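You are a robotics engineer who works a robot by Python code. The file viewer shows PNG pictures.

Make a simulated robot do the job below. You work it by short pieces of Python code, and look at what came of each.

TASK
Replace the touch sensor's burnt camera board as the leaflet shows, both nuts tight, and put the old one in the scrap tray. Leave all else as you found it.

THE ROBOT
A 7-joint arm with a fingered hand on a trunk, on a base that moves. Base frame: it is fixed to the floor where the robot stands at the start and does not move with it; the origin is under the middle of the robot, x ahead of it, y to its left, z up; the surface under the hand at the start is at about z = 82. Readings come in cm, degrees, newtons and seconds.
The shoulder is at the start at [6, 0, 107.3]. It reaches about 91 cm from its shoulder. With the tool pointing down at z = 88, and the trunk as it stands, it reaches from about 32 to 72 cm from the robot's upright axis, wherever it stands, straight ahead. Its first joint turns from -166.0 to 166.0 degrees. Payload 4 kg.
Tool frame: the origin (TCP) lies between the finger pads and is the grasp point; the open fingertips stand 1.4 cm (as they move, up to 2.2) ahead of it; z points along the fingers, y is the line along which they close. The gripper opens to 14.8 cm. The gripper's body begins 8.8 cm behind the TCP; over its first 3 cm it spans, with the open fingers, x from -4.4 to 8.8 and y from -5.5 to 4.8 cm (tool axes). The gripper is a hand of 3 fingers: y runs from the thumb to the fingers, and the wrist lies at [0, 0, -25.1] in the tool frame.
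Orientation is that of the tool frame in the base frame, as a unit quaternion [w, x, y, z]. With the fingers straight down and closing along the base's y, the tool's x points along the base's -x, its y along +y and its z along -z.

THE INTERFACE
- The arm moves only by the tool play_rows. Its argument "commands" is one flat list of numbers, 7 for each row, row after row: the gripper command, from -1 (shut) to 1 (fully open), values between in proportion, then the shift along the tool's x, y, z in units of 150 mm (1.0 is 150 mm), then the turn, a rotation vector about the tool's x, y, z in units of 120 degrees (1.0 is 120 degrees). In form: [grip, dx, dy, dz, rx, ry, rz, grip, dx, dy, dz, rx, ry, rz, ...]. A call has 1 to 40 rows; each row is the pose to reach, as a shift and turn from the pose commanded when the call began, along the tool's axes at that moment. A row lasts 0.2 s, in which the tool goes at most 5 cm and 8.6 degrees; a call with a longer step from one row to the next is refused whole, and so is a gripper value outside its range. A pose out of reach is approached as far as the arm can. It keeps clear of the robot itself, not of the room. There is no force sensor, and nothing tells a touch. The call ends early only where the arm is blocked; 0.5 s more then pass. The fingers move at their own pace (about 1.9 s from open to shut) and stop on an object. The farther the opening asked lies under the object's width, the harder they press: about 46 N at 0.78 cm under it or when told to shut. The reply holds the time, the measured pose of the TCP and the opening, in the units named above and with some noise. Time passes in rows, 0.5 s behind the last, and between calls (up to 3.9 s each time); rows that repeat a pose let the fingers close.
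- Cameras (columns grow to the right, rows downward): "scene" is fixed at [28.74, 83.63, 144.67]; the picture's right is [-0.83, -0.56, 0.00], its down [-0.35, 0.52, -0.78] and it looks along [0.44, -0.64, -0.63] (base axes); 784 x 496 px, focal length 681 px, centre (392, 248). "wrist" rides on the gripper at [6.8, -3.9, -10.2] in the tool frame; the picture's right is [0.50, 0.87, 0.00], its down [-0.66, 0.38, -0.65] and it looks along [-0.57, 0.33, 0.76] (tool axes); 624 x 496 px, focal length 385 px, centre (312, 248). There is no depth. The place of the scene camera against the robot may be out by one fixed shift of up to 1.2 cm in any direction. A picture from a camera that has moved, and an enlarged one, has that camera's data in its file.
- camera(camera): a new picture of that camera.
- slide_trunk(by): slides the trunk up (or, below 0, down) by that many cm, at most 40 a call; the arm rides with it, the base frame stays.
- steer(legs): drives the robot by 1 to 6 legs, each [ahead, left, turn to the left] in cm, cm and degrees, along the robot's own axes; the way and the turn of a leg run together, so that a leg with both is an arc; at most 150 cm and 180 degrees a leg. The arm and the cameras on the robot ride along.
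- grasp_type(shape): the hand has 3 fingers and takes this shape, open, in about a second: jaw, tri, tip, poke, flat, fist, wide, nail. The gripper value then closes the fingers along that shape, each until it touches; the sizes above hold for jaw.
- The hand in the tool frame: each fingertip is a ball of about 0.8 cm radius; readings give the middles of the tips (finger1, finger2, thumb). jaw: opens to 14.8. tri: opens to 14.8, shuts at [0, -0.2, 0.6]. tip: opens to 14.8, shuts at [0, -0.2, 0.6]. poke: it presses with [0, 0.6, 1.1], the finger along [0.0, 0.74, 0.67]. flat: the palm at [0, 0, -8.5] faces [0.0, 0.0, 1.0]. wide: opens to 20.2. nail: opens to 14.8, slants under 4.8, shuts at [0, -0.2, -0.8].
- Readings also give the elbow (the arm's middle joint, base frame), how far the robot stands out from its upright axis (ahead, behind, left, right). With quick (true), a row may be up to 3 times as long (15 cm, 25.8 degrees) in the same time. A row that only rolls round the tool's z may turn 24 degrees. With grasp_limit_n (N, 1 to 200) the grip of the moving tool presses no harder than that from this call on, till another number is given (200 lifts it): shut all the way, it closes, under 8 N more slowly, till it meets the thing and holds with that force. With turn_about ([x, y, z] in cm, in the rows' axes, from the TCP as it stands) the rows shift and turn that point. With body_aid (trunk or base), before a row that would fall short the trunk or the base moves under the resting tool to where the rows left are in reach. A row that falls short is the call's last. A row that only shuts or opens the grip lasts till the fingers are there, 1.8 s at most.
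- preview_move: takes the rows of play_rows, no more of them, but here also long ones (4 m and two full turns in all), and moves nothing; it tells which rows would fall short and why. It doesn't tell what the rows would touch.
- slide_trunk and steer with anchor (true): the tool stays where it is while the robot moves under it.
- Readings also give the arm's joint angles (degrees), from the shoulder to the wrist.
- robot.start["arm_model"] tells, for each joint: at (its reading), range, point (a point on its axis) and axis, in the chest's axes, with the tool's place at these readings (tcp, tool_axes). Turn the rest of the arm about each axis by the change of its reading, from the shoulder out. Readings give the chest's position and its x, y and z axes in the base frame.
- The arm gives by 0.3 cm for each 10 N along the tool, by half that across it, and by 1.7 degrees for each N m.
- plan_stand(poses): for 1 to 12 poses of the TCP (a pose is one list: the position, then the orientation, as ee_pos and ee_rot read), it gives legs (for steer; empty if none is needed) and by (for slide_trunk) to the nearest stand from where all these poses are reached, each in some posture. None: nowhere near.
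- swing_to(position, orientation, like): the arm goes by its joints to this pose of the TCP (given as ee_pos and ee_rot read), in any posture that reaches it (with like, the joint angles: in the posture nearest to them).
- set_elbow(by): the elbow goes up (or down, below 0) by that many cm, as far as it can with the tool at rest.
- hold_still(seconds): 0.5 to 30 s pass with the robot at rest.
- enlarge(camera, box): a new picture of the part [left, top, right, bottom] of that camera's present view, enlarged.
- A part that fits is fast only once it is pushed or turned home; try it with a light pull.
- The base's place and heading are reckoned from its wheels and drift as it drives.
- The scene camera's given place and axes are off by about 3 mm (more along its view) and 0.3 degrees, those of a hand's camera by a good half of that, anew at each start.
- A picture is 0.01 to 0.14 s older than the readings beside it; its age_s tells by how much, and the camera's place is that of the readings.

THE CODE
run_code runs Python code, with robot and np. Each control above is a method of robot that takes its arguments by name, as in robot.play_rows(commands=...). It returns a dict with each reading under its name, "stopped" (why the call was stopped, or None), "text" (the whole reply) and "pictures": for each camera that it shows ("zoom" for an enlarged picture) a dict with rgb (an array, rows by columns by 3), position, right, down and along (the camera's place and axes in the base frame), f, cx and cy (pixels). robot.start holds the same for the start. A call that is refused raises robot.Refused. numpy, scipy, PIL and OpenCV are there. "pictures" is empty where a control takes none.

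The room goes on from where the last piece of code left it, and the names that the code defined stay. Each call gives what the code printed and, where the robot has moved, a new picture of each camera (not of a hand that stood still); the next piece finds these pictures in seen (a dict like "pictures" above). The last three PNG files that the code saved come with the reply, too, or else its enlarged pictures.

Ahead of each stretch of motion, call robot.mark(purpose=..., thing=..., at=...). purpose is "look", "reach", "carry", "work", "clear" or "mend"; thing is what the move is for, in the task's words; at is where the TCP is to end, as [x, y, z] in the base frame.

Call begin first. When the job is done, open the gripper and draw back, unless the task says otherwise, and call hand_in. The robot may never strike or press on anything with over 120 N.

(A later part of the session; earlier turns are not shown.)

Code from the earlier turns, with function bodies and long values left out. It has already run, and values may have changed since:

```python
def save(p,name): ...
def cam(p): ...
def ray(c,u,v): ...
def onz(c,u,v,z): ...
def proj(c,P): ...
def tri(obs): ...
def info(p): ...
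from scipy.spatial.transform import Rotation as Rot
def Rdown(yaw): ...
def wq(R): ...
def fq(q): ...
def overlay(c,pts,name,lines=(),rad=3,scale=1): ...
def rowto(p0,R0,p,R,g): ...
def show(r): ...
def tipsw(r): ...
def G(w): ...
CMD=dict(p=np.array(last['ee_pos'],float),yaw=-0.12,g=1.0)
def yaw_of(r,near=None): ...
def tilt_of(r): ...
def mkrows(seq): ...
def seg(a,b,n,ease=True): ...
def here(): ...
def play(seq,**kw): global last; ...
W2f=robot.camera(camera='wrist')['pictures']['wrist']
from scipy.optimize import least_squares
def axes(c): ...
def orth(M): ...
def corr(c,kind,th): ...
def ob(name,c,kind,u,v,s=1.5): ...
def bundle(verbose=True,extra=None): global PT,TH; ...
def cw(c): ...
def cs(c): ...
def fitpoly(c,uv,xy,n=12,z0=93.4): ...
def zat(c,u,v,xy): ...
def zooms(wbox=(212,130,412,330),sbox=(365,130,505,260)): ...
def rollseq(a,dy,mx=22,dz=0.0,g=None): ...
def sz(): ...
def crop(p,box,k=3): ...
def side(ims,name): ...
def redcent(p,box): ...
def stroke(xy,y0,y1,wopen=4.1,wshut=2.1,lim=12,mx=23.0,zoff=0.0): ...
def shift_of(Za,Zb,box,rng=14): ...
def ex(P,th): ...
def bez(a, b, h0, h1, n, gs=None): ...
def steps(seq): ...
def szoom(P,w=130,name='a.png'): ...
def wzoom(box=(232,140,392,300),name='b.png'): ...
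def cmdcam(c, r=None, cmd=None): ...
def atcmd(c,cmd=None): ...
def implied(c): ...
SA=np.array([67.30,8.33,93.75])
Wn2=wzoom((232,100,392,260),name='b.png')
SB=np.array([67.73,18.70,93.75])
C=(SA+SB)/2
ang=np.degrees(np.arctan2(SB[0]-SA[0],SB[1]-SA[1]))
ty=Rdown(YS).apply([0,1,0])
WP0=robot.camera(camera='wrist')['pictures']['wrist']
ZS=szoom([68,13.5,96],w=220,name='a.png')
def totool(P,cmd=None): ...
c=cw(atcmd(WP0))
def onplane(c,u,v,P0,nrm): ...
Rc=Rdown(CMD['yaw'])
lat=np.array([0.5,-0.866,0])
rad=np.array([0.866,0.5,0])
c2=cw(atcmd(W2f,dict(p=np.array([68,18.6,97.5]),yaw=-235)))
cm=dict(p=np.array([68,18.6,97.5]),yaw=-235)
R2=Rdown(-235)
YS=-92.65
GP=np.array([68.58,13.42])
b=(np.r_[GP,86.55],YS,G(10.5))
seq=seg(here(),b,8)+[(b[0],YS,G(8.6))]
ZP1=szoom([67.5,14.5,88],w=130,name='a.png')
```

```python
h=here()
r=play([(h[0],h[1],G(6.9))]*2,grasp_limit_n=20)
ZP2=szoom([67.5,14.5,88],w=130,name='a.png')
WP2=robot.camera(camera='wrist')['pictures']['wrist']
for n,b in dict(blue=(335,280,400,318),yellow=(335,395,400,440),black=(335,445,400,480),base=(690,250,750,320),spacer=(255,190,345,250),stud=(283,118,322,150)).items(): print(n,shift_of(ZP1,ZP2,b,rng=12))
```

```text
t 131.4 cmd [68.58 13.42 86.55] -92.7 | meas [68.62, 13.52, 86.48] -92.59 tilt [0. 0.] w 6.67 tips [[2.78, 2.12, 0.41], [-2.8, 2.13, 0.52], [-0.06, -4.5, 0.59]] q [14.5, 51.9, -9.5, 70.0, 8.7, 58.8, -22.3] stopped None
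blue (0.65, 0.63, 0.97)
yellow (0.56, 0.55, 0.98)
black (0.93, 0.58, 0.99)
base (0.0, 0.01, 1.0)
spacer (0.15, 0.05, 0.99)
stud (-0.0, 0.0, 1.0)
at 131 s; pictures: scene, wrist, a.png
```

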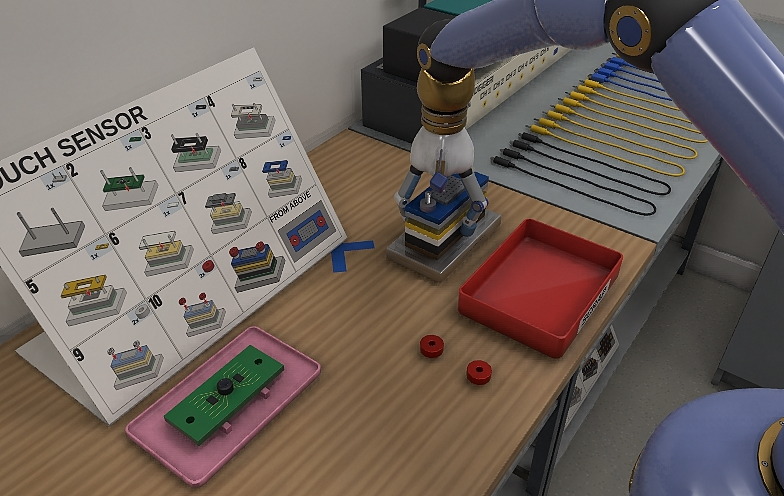

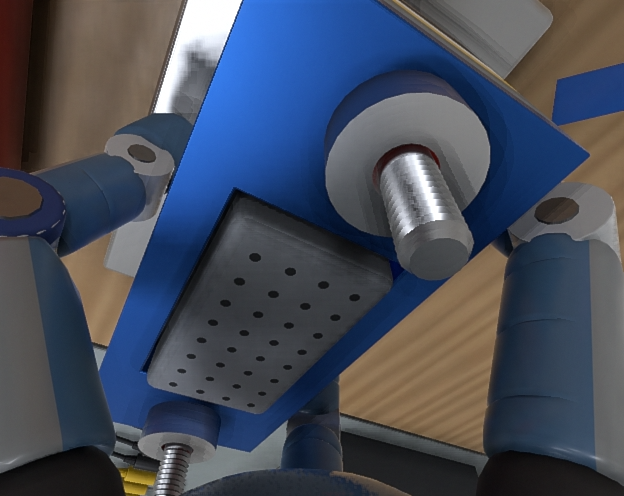

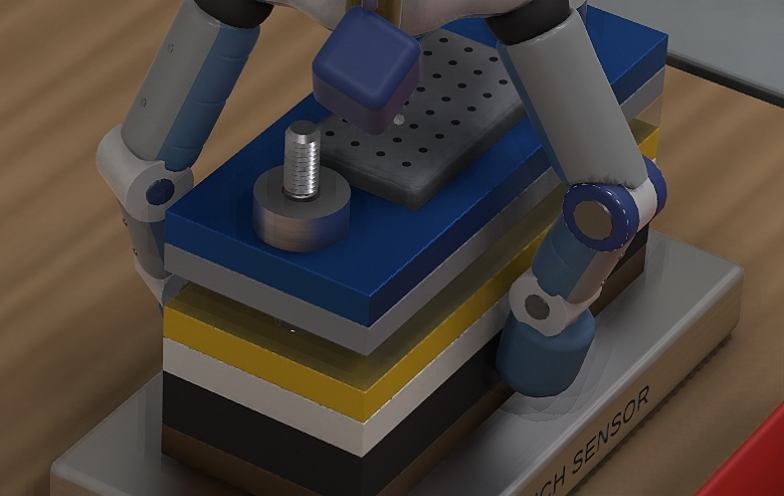

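```python
h=here()
r=play([(h[0],h[1],G(5.2))]*2,grasp_limit_n=20)
ZP3=szoom([67.5,14.5,88],w=130,name='a.png')
WP3=robot.camera(camera='wrist')['pictures']['wrist']
for n,b in dict(blue=(335,280,400,318),yellow=(335,395,400,440),black=(335,445,400,480),base=(690,250,750,320),spacer=(255,190,345,250),stud=(283,118,322,150)).items(): print(n,shift_of(ZP1,ZP3,b,rng=12))
```

```text
t 132.5 cmd [68.58 13.42 86.55] -92.7 | meas [68.61, 13.51, 86.42] -92.59 tilt [-0.16  0.  ] w 6.64 tips [[2.92, 1.93, 0.52], [-2.92, 1.99, 0.55], [-0.06, -4.5, 0.59]] q [14.5, 52.0, -9.5, 69.8, 8.6, 59.0, -22.3] stopped None
blue (3.14, 1.24, 0.98)
yellow (2.09, 1.96, 0.99)
black (2.68, 1.43, 0.98)
base (0.01, 0.02, 1.0)
spacer (0.32, 0.05, 0.95)
stud (-0.0, 0.01, 1.0)
at 132 s; pictures: scene, wrist, a.png
```

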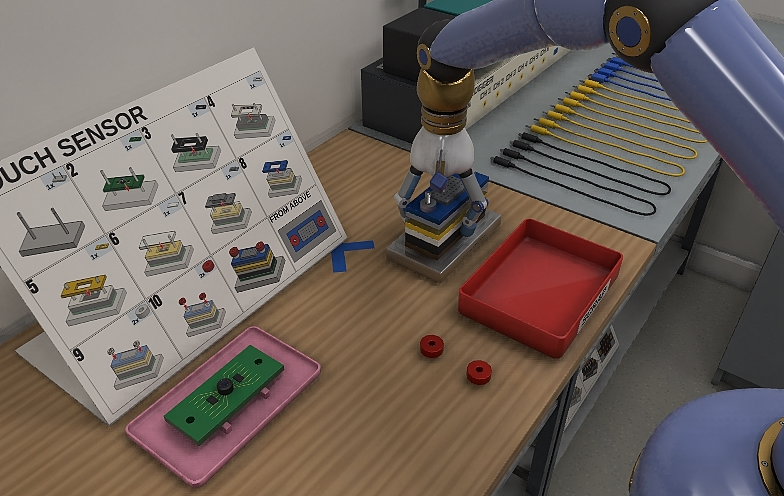

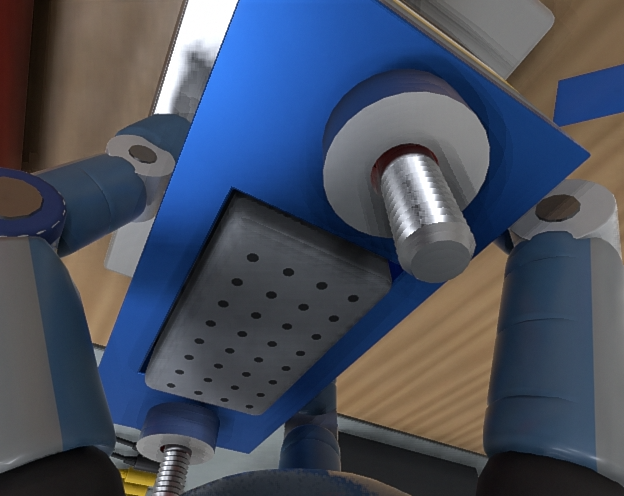

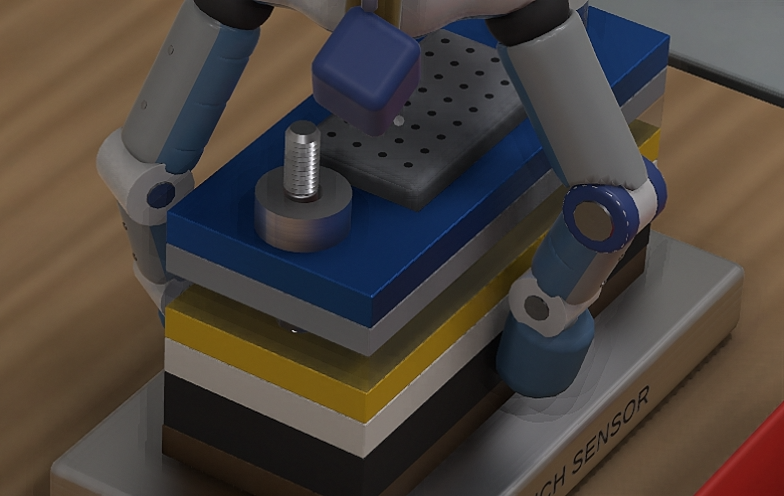

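```python
PK=np.array([70.5,34.0])
robot.mark(purpose='carry',thing='layers above the camera board',at=[PK[0],PK[1],83.4])
h=here()
seq=[(h[0]+[0.05,0,0.2],h[1],h[2]),(h[0]+[0.07,0,0.6],h[1],h[2]),(h[0]+[0.07,0,1.1],h[1],h[2]),(h[0]+[0.07,0,1.5],h[1],h[2])]
r=play(seq)
ZP4=szoom([67.5,14.5,88],w=130,name='a.png')
WP4=robot.camera(camera='wrist')['pictures']['wrist']
print('base',shift_of(ZP1,ZP4,(690,250,750,320),rng=12))
```

```text
t 133.6 cmd [68.65 13.42 88.05] -92.7 | meas [68.77, 13.7, 87.68] -92.59 tilt [-0.08  0.08] w 6.67 tips [[2.88, 1.93, 0.45], [-2.88, 2.0, 0.46], [-0.06, -4.5, 0.59]] q [14.5, 50.9, -9.5, 69.6, 8.5, 60.2, -22.2] stopped None
base (0.01, 0.02, 1.0)
at 134 s; pictures: scene, wrist, a.png
```

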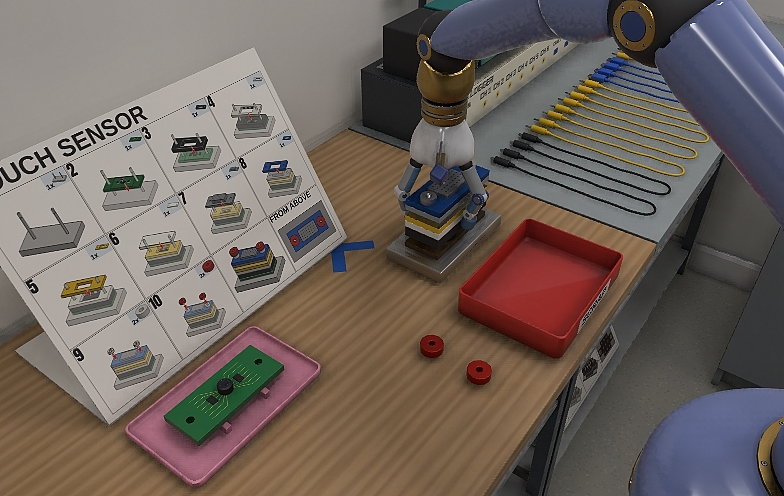

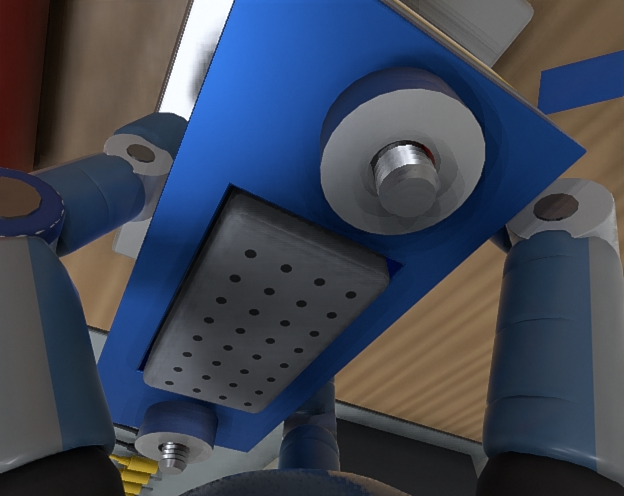

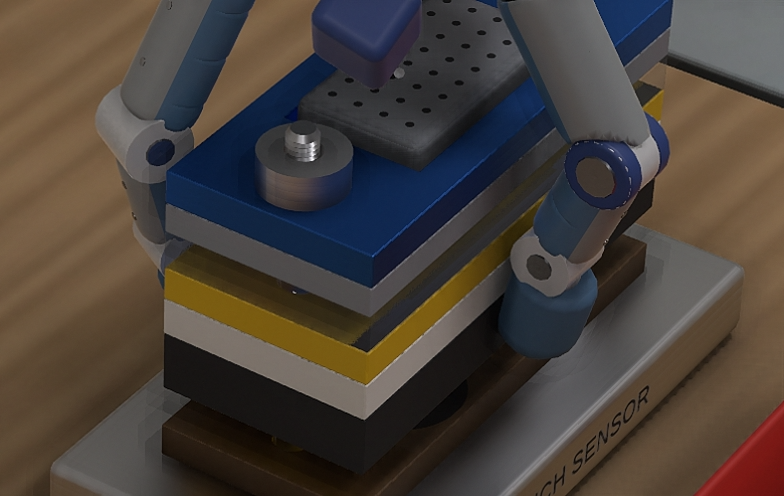

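```python
h=here()
seq=seg(h,(np.r_[h[0][:2],96.4],h[1],h[2]),11)
steps(seq);r=play(seq)
CMD_PACKUP=dict(CMD)
ZP5=szoom([67.5,14.5,96],w=150,name='a.png')
ZP5b=szoom([67.5,14.5,87],w=130,name='b.png')
WP5=robot.camera(camera='wrist')['pictures']['wrist']
print('base',shift_of(ZP1,szoom([67.5,14.5,88],w=130,name=None),(690,250,750,320),rng=12))
```

```text
rows 11 max step 0.97 max turn 0.0
t 136.3 cmd [68.65 13.42 96.4 ] -92.7 | meas [68.66, 13.39, 96.35] -92.59 tilt [0. 0.] w 6.72 tips [[2.83, 1.8, 0.56], [-2.91, 1.79, 0.53], [0.0, -4.73, 0.6]] q [14.7, 45.3, -10.0, 64.0, 7.5, 71.2, -21.5] stopped None
base (0.0, 0.04, 0.99)
at 136 s; pictures: scene, wrist, a.png, b.png
```

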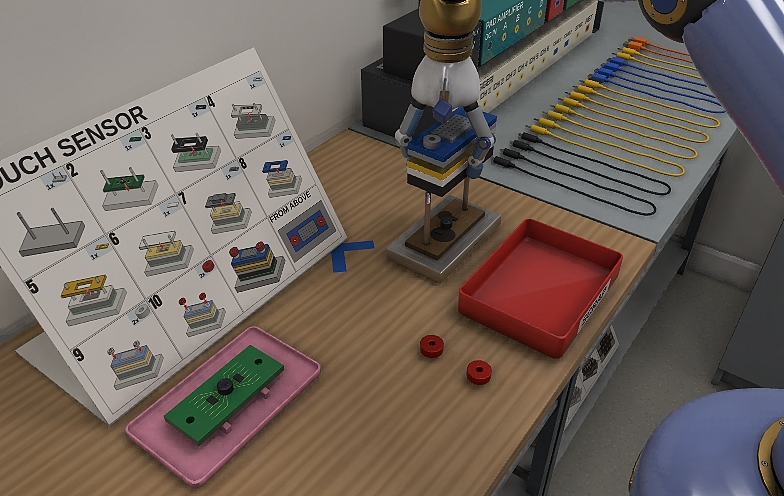

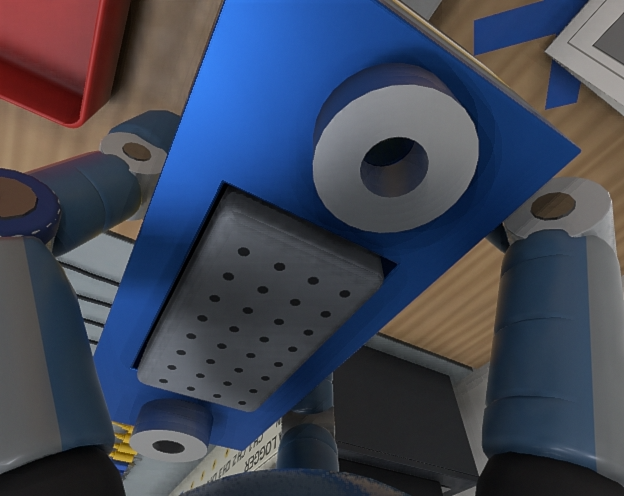

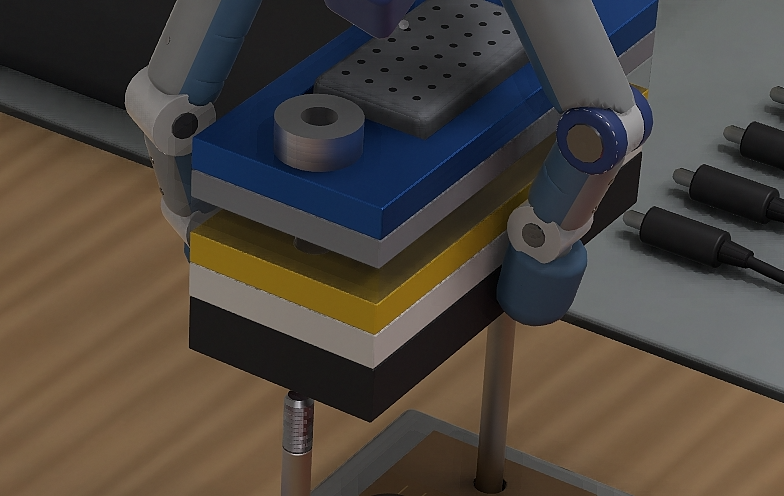

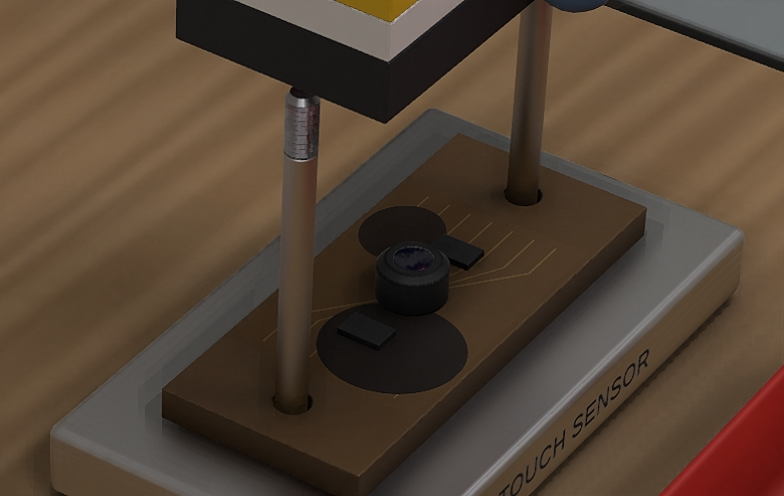

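```python
def spline(wps,n,ramp=0.25):
    # smooth path through rounded corners; wps = list of (p,yaw,g)
    from scipy.interpolate import BSpline
    Q=np.array([np.r_[p,y,g] for p,y,g in wps],float);k=min(3,len(Q)-1)
    t=np.r_[[0]*k,np.linspace(0,1,len(Q)-k+1),[1]*k];Cv=BSpline(t,Q,k)(np.linspace(0,1,600))
    L=np.r_[0,np.cumsum(np.linalg.norm(np.diff(Cv[:,:3],axis=0),axis=1)+1e-6)];L/=L[-1]
    w=np.minimum(1,np.minimum(np.arange(1,n+1),np.arange(n,0,-1))*ramp);s=np.cumsum(w)/w.sum()
    out=[]
    for x in s:
        q=np.array([np.interp(x,L,Cv[:,j]) for j in range(5)]);out.append((q[:3],q[3],q[4]))
    return out
h=here();g=h[2]
seq=spline([h,(h[0]+[0,0.5,1.2],YS,g),((69.5,22,97.6),YS,g),((70.4,32.5,97.0),YS,g),((70.5,34,91),YS,g),((70.5,34,84.6),YS,g)],22,0.2)
seq+=[(np.r_[PK,z],YS,g) for z in (84.2,83.85,83.6,83.4)]
steps(seq);print([p.round(1).tolist() for p,_,_ in seq])
r=play(seq)
ZK1=szoom([69.3,35,86],w=150,name='a.png')
WK1=robot.camera(camera='wrist')['pictures']['wrist']
```

```text
rows 26 max step 1.68 max turn 0.0
[[68.7, 13.6, 96.7], [68.7, 14.2, 97.0], [68.8, 15.1, 97.3], [68.9, 16.5, 97.4], [69.1, 18.1, 97.5], [69.2, 19.8, 97.5], [69.4, 21.5, 97.5], [69.6, 23.1, 97.5], [69.7, 24.8, 97.4], [69.9, 26.5, 97.2], [70.0, 28.1, 96.9], [70.2, 29.7, 96.4], [70.3, 31.1, 95.6], [70.4, 32.3, 94.4], [70.4, 33.1, 92.9], [70.5, 33.5, 91.3], [70.5, 33.8, 89.6], [70.5, 33.9, 87.9], [70.5, 34.0, 86.6], [70.5, 34.0, 85.6], [70.5, 34.0, 84.9], [70.5, 34.0, 84.6], [70.5, 34.0, 84.2], [70.5, 34.0, 83.8], [70.5, 34.0, 83.6], [70.5, 34.0, 83.4]]
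t 141.9 cmd [70.5 34.  83.4] -92.7 | meas [70.42, 34.17, 83.49] -92.59 tilt [-0.16  0.  ] w 6.45 tips [[2.35, 1.87, 0.4], [-2.41, 1.94, 0.42], [0.0, -4.67, 0.64]] q [-5.9, 51.8, -8.6, 76.2, 8.5, 52.7, -2.0] stopped None
at 142 s; pictures: scene, wrist, a.png
```

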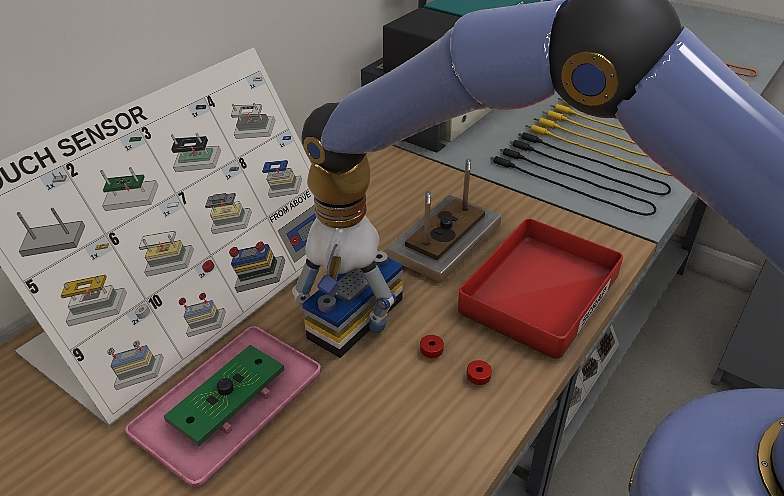

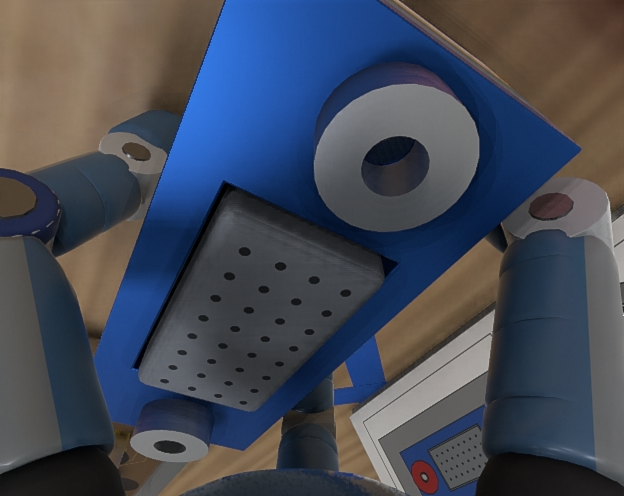

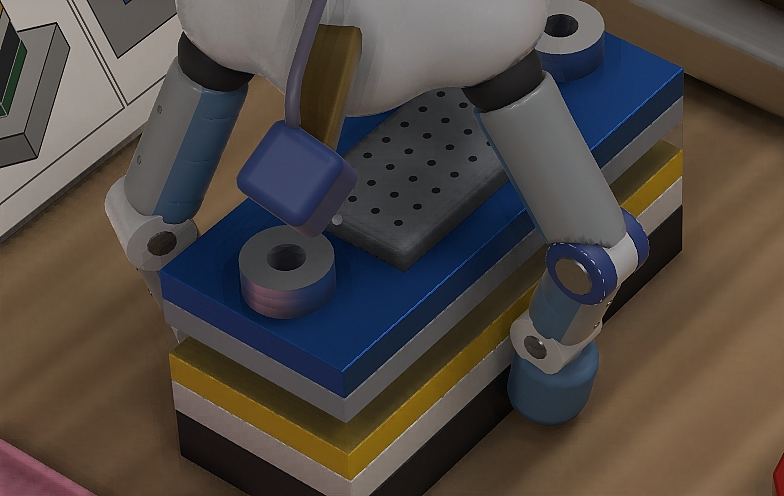

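```python
h=here();p=h[0]-[0,0,0.15]
robot.mark(purpose='clear',thing='layers above the camera board',at=[PK[0],PK[1],93.5])
r=play([(p,YS,h[2]),(p,YS,h[2]),(p,YS,G(8.3)),(p+[0,0,0.3],YS,G(10.5)),(p+[0,0,0.3],YS,G(10.5))])
ZK2=szoom([69.3,35,86],w=150,name='a.png')
WK2=robot.camera(camera='wrist')['pictures']['wrist'];CMDK2=dict(CMD)
for n,b in dict(blue=(320,350,380,395),yellow=(320,440,380,480),black=(172,425,215,470),spacer=(240,250,335,318),spacerA=(560,10,612,80)).items():
    try: print(n,shift_of(ZK1,ZK2,b,rng=10))
    except Exception as e: print(n,e)
```

```text
t 144.1 cmd [70.5  34.   83.55] -92.7 | meas [70.39, 34.2, 83.51] -92.59 tilt [-0.16  0.  ] w 11.17 tips [[5.49, 3.12, 0.64], [-5.53, 3.1, 0.56], [-0.05, -6.09, 0.59]] q [-6.0, 51.8, -8.6, 76.2, 8.5, 52.7, -1.9] stopped None
blue (-7.42, -5.14, 0.92)
yellow (-7.83, -4.2, 0.94)
black (-6.03, -4.0, 0.97)
spacer (-7.42, -4.4, 0.97)
spacerA (-6.01, -3.06, 0.99)
at 144 s; pictures: scene, wrist, a.png
```

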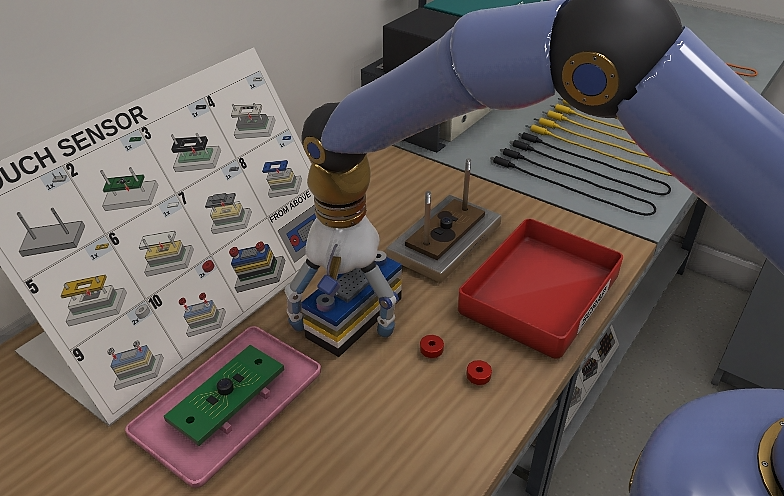

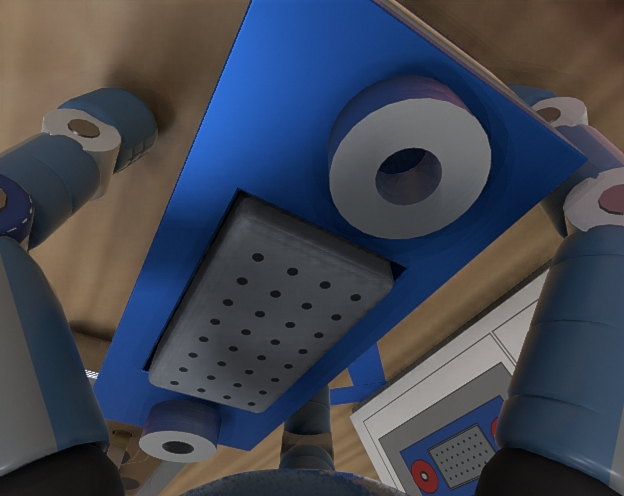

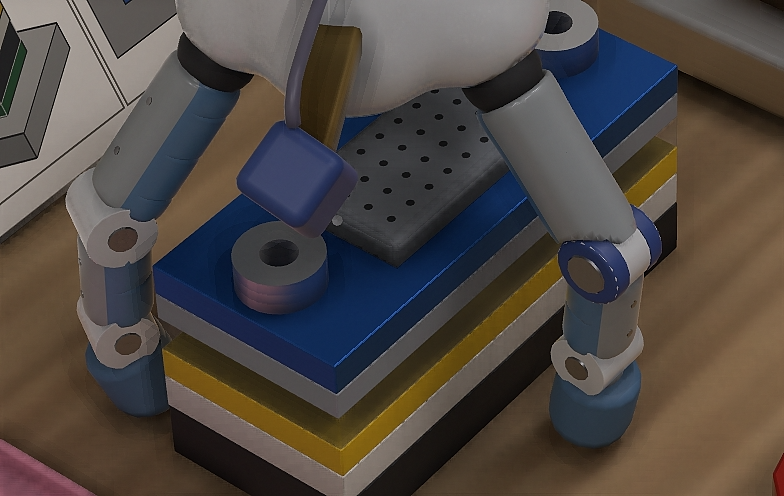

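```python
GO=np.array([68.72,13.42]);g=G(10.5)
robot.mark(purpose='reach',thing='burnt camera board',at=[GO[0],GO[1],85.65])
h=here()
seq=spline([h,(h[0]+[0,0,5],YS,g),((70.5,33.8,92.5),YS,g),((69.3,24,93.5),YS,g),((68.72,13.6,92.5),YS,g),((GO[0],GO[1],88.5),YS,g),((GO[0],GO[1],86.3),YS,g)],16,0.3)
seq+=[(np.r_[GO,85.9],YS,G(9.8)),(np.r_[GO,85.68],YS,G(9.2))]
steps(seq);print([p.round(1).tolist() for p,_,_ in seq])
r=play(seq)
ZO1=szoom([67.5,14.5,86.5],w=130,name='a.png')
WO1=robot.camera(camera='wrist')['pictures']['wrist'];CMDO1=dict(CMD)
```

```text
rows 18 max step 2.36 max turn 0.0
[[70.5, 34.0, 84.3], [70.5, 34.0, 85.7], [70.5, 33.9, 87.8], [70.4, 33.5, 90.1], [70.3, 32.0, 91.8], [70.0, 29.8, 92.7], [69.8, 27.4, 93.0], [69.5, 25.1, 93.2], [69.3, 22.8, 93.2], [69.1, 20.4, 93.0], [69.0, 18.1, 92.7], [68.8, 15.8, 92.0], [68.8, 14.1, 90.4], [68.7, 13.5, 88.4], [68.7, 13.4, 87.0], [68.7, 13.4, 86.3], [68.7, 13.4, 85.9], [68.7, 13.4, 85.7]]
t 148.4 cmd [68.72 13.42 85.68] -92.7 | meas [68.8, 13.47, 85.65] -92.59 tilt [0. 0.] w 8.38 tips [[4.09, 2.23, 0.43], [-4.08, 2.29, 0.58], [0.01, -5.21, 0.62]] q [14.9, 52.6, -8.9, 70.1, 8.3, 57.8, -22.1] stopped None
at 149 s; pictures: scene, wrist, a.png
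```

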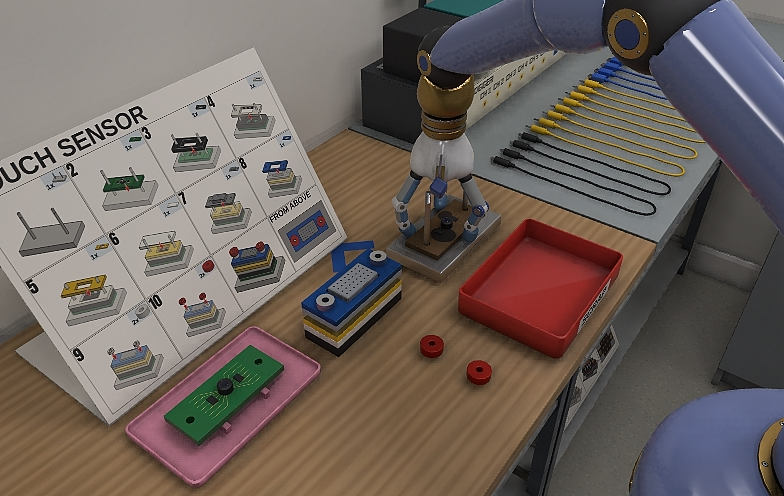

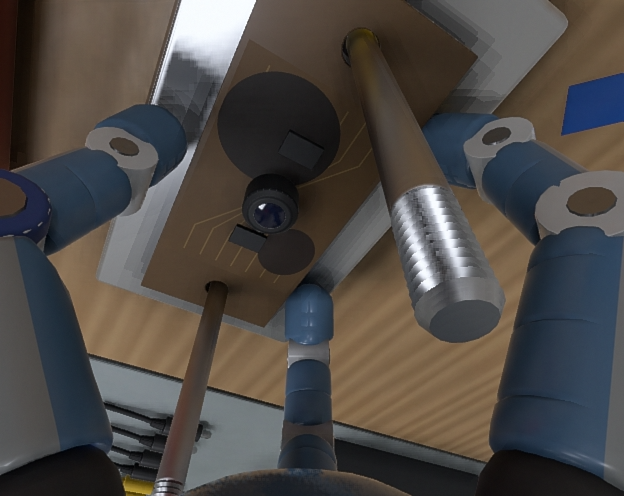

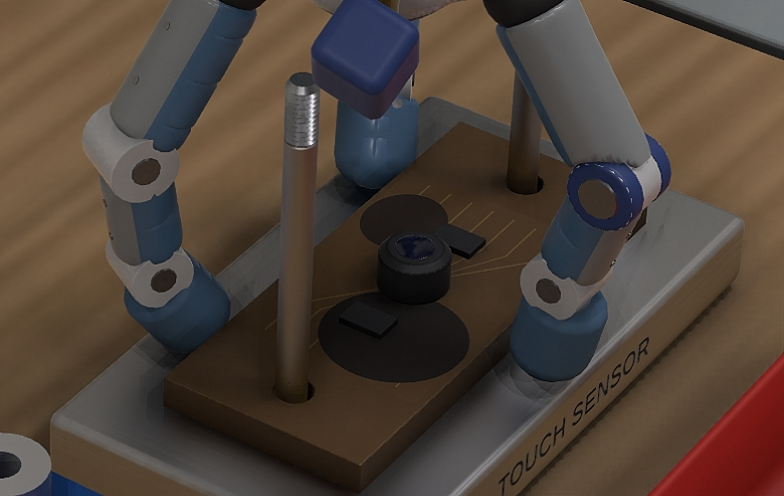

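```python
h=here()
r=play([(h[0],YS,G(5.2))]*2,grasp_limit_n=12)
WO2=robot.camera(camera='wrist')['pictures']['wrist'];ZO2=szoom([67.5,14.5,86.5],w=130,name='b.png')
robot.mark(purpose='carry',thing='burnt camera board',at=[53.5,15,84])
h=here()
r=play(seg(h,(h[0]+[0.03,0,1.3],YS,h[2]),4))
ZO3=szoom([67.5,14.5,86.5],w=130,name='a.png')
WO3=robot.camera(camera='wrist')['pictures']['wrist']
print('base',shift_of(ZO1,ZO3,(690,205,750,290),rng=12))
```

```text
t 149.9 cmd [68.72 13.42 85.68] -92.7 | meas [68.79, 13.46, 85.61] -92.59 tilt [-0.17 -0.16] w 6.76 tips [[2.78, 2.1, 0.46], [-2.83, 2.1, 0.47], [0.05, -4.59, 0.62]] q [14.8, 52.7, -9.0, 70.0, 8.3, 58.0, -22.1] stopped None
t 151.1 cmd [68.75 13.42 86.98] -92.7 | meas [68.68, 13.47, 86.97] -92.59 tilt [-0.16  0.  ] w 6.29 tips [[2.31, 2.03, 0.39], [-2.29, 2.01, 0.38], [0.07, -4.53, 0.59]] q [14.9, 51.6, -9.0, 69.7, 8.2, 59.4, -22.1] stopped None
base (0.01, 0.02, 1.0)
at 151 s; pictures: scene, wrist, b.png, a.png
```

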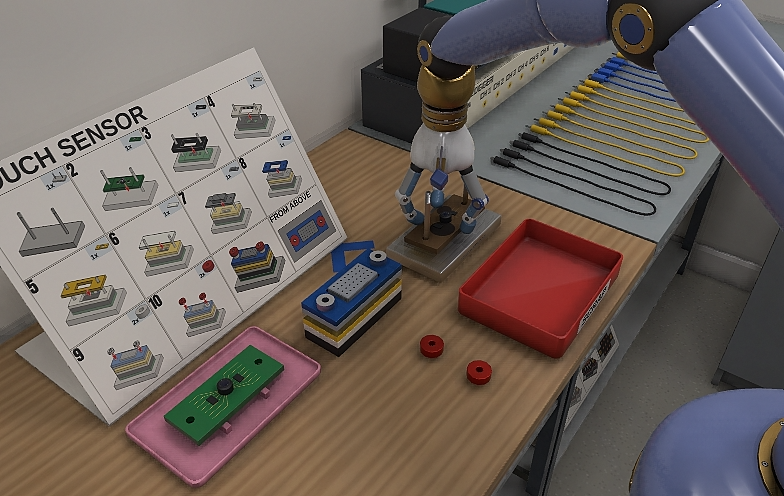

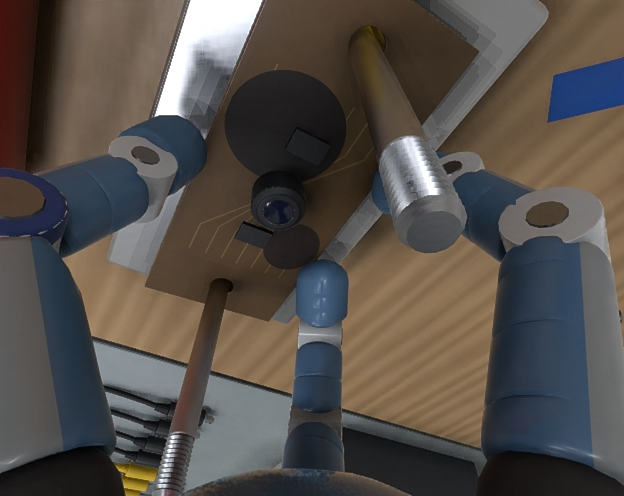

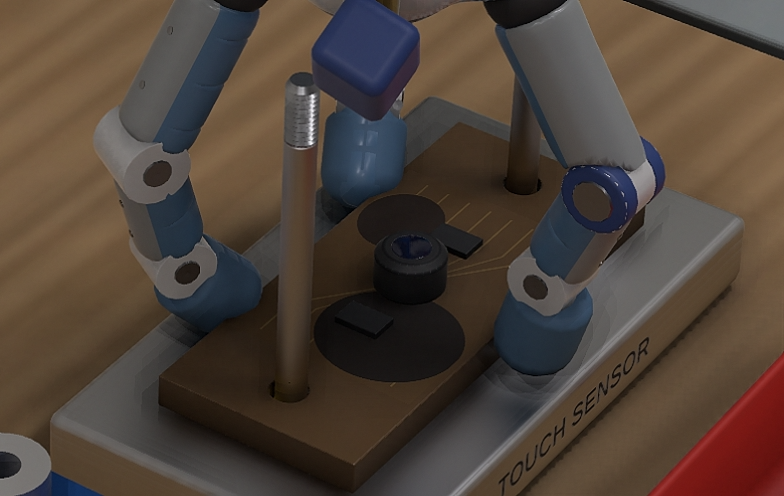

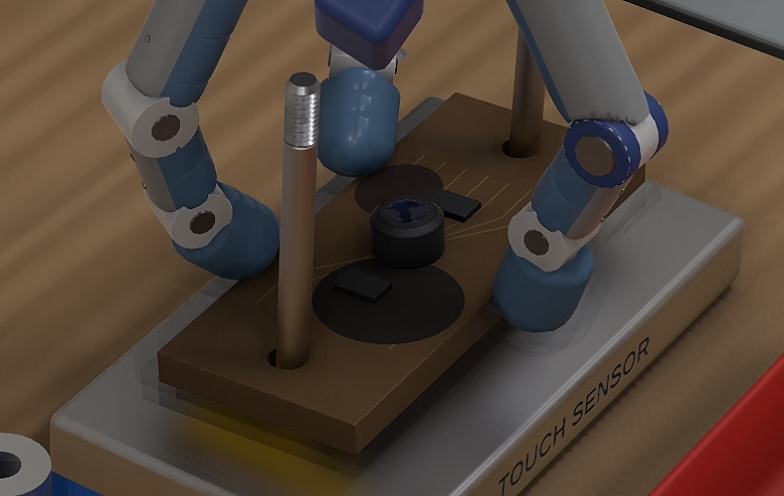

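```python
HL,HW,HH=6.52,2.76,5.19
FEAT={'--':(-HW,-HL,0),'+-':(HW,-HL,0),'++':(HW,HL,0),'-+':(-HW,HL,0),'h-':(0,-HH,0),'h+':(0,HH,0)}
def fitpose(obs,x0):
    def f(x):
        R=Rot.from_rotvec(x[3:],degrees=True)
        return np.concatenate([(proj(c,x[:3]+R.apply(FEAT[n] if isinstance(n,str) else n))-[u,v])/s for c,n,u,v,s in obs])
    s=least_squares(f,x0); return s.x,np.abs(s.fun).max().round(2)
s=cs(ZO1)
print('before',fitpose([(s,'--',647,195,1),(s,'+-',459,123,1),(s,'++',164,378,1),(s,'-+',361,463,1)],[67.5,13.5,85.15,0,0,-2.5]))
print('after ',fitpose([(s,'+-',455,92,1),(s,'++',158,353,1),(s,'-+',356,425,1),(s,'--',645,163,1)],[67.5,13.5,86.15,0,0,-2.5]))
c=cw(atcmd(WO1,CMDO1))
print('before w',fitpose([(c,'--',141,285,1),(c,'+-',264,326,1),(c,'++',477,56,1),(c,'-+',248,40,1)],[67.5,13.5,85.15,0,0,-2.5]))
a=wzoom((130,230,370,345),'a.png');b=wzoom((190,0,500,150),'b.png');WO3a,WO3b=a,b
save(szoom([69.5,15,86.5],w=70,name=None),'c.png')
```

```text
before (array([67.423, 13.537, 85.055,  0.104,  0.674, -2.324]), np.float64(0.19))
after  (array([67.522, 13.664, 86.041,  0.031,  2.774, -2.336]), np.float64(3.1))
before w (array([67.398, 12.904, 86.194, 16.654, 29.493,  4.084]), np.float64(35.64))
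at 151 s; pictures: a.png, b.png, c.png
```

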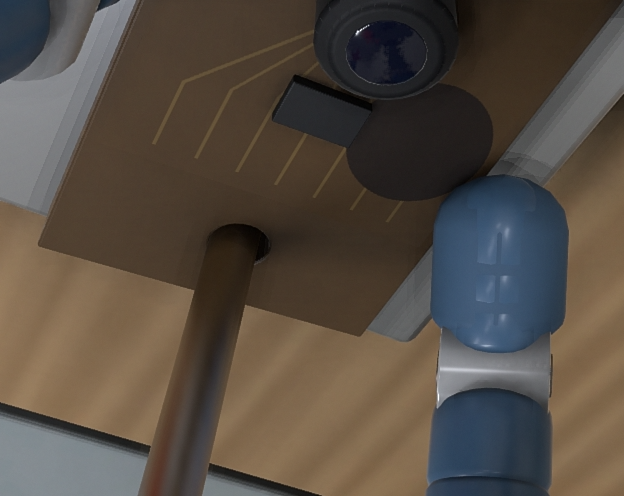

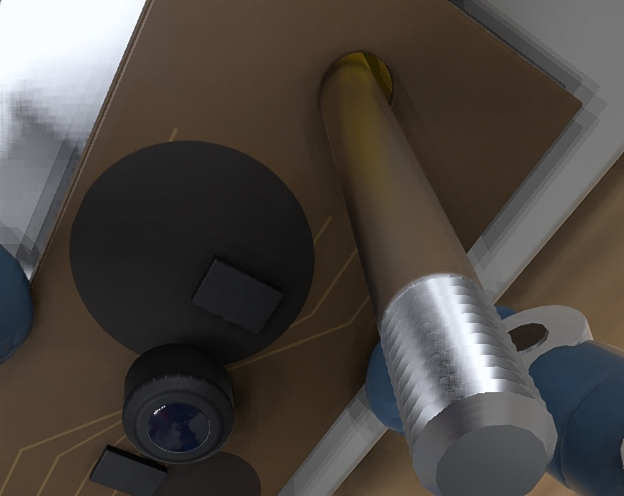

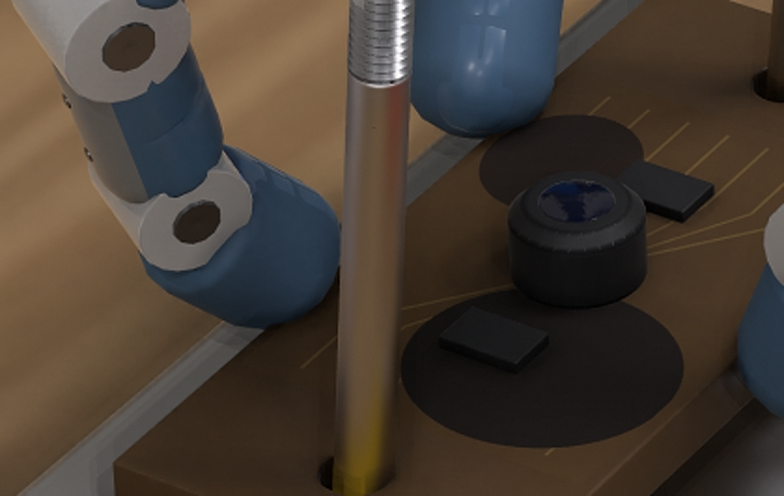

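```python
c1=cw(atcmd(WO1,CMDO1))
print('before w',fitpose([(c1,'--',141,285,1),(c1,'+-',264,326,1),(c1,'++',477,56,1),(c1,'h-',216,289,2),(c1,'h+',362,48,2)],[67.5,13.5,85.15,0,0,-2.5]))
ca,cb=cw(atcmd(WO3a)),cw(atcmd(WO3b))
print('after w',fitpose([(ca,'--',38,244,1),(ca,'+-',361,336,1),(cb,'++',583,102,1),(ca,'h-',239,247,3),(cb,'h+',356,88,3)],[67.5,13.5,86.15,0,0,-2.5]))
side([crop(ZO1,(140,230,400,496),2),crop(ZO2,(140,230,400,496),2),crop(ZO3,(140,230,400,496),2)],'a.png')
side([crop(ZO1,(450,230,660,430),2),crop(ZO2,(450,230,660,430),2),crop(ZO3,(450,230,660,430),2)],'b.png')
save(WO2,'c.png')
```

```text
before w (array([67.4  , 13.429, 84.949, -0.103,  0.767, -2.662]), np.float64(0.52))
after w (array([67.553, 13.54 , 86.154, -0.136,  3.893, -2.386]), np.float64(0.85))
at 151 s; pictures: a.png, b.png, c.png
```

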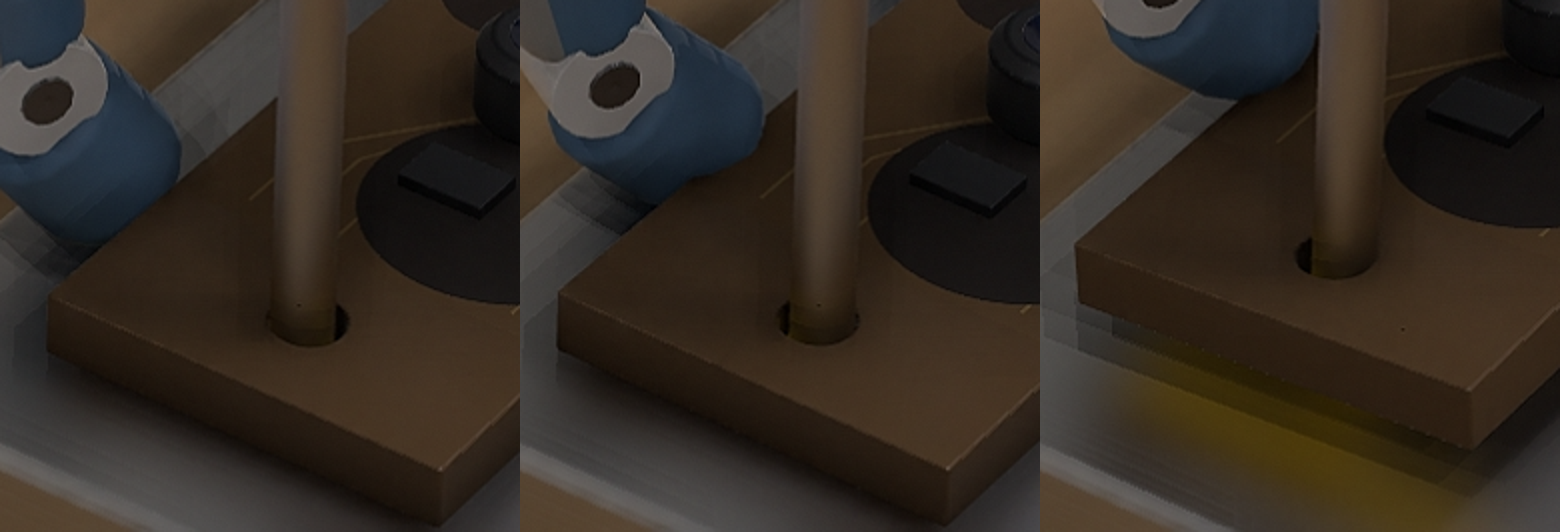

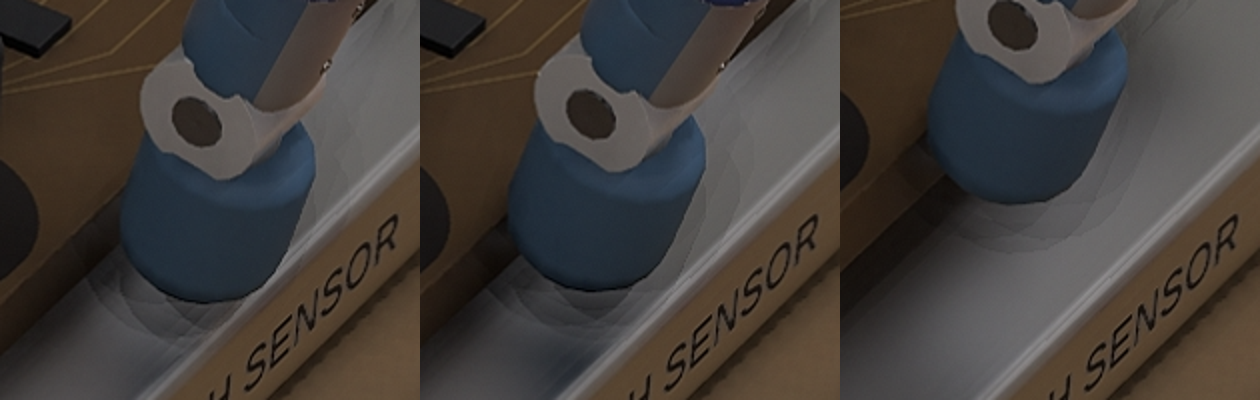

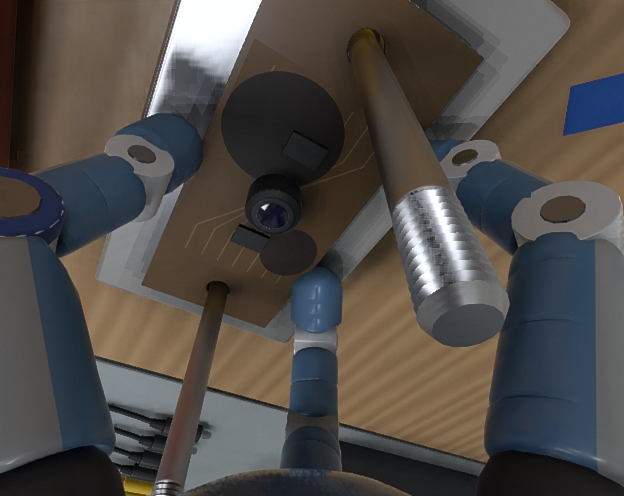

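```python
robot.mark(purpose='mend',thing='burnt camera board',at=[68.72,13.42,85.35])
h=here();p=np.array([68.70,13.45,85.8]);p2=np.array([68.70,13.45,85.33])
r=play(seg(h,(p,YS,h[2]),3)+[(p,YS,G(9.3)),(p2,YS,G(9.3)),(p2,YS,G(9.3))])
ZO4=szoom([67.5,14.5,86.5],w=130,name='b.png');WO4=robot.camera(camera='wrist')['pictures']['wrist']
r=play([(p2,YS,G(5.2))]*2,grasp_limit_n=9)
ZO5=szoom([67.5,14.5,86.5],w=130,name='a.png');WO5=robot.camera(camera='wrist')['pictures']['wrist']
print('base',shift_of(ZO1,ZO5,(690,205,750,290),rng=12))
```

```text
t 153.5 cmd [68.7  13.45 85.33] -92.7 | meas [68.76, 13.48, 85.65] -92.59 tilt [ 0.32 -0.01] w 9.24 tips [[4.62, 2.64, 0.58], [-4.71, 2.7, 0.6], [-0.06, -5.52, 0.62]] q [15.0, 52.6, -8.8, 70.4, 8.4, 57.4, -22.2] stopped None
t 154.6 cmd [68.7  13.45 85.33] -92.7 | meas [68.71, 13.49, 85.62] -92.43 tilt [ 0.08 -0.08] w 7.17 tips [[3.42, 2.19, 0.47], [-3.47, 2.22, 0.5], [-0.01, -4.64, 0.61]] q [15.0, 52.7, -8.8, 70.2, 8.3, 57.7, -22.2] stopped None
base (-0.0, 0.01, 1.0)
at 155 s; pictures: scene, wrist, b.png, a.png
```

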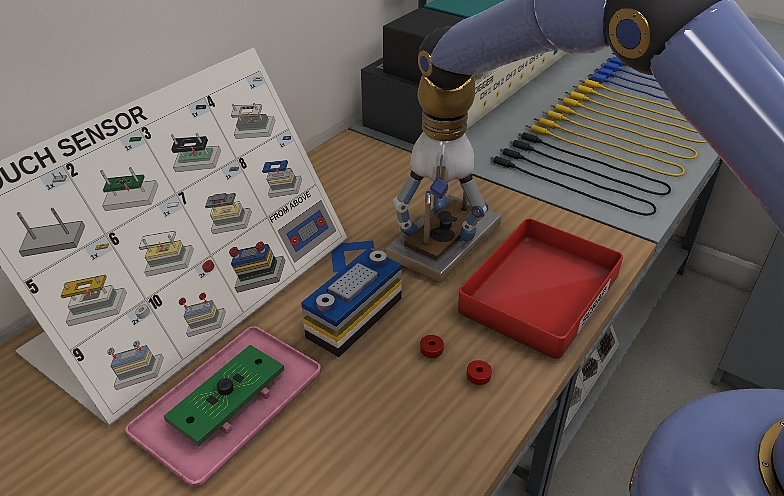

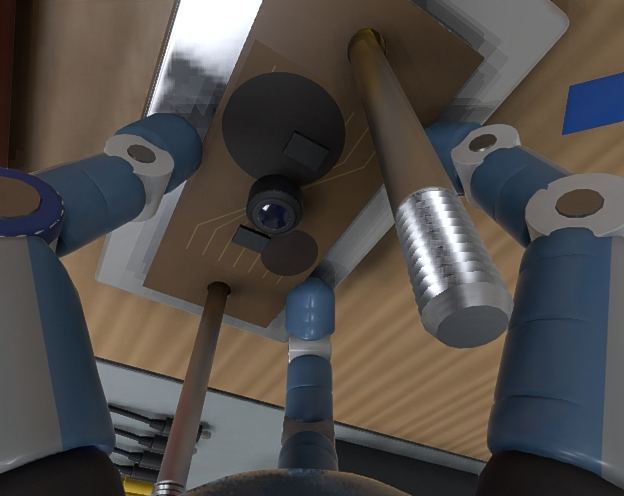

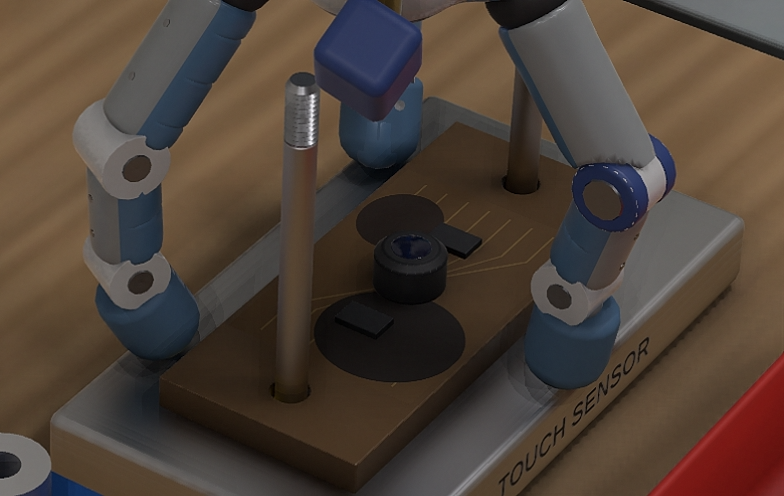

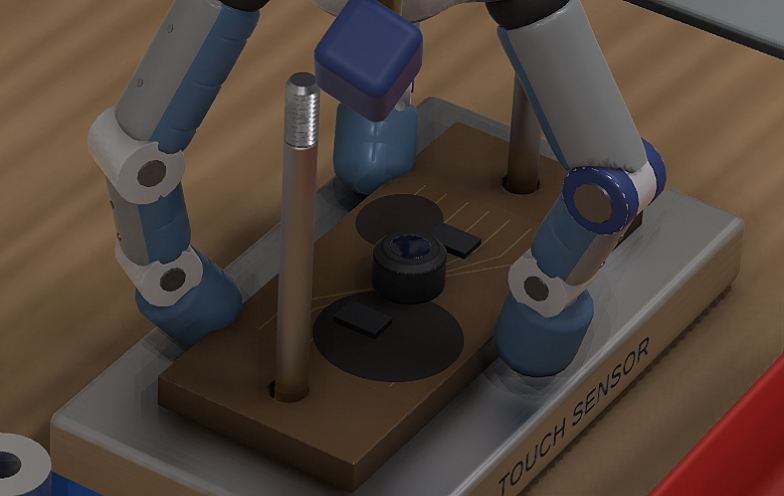

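```python
robot.mark(purpose='carry',thing='burnt camera board',at=[53.5,15,84])
h=here()
r=play(seg(h,(np.array([68.62,13.43,86.98]),YS,h[2]),5),grasp_limit_n=6)
ZO6=szoom([67.5,14.5,86.5],w=130,name='c.png')
WO6a=wzoom((130,230,370,345),'a.png');WO6b=wzoom((190,0,500,150),'b.png')
print('base',shift_of(ZO1,ZO6,(690,205,750,290),rng=12))
```

```text
t 156.0 cmd [68.62 13.43 86.98] -92.7 | meas [68.58, 13.45, 86.89] -92.43 tilt [-0.08 -0.08] w 6.78 tips [[3.09, 2.22, 0.49], [-2.95, 2.09, 0.49], [0.04, -4.55, 0.6]] q [13.9, 51.5, -10.7, 70.4, 9.7, 59.0, -23.0] stopped None
base (-0.01, 0.01, 1.0)
at 156 s; pictures: scene, wrist, c.png, a.png, b.png
```

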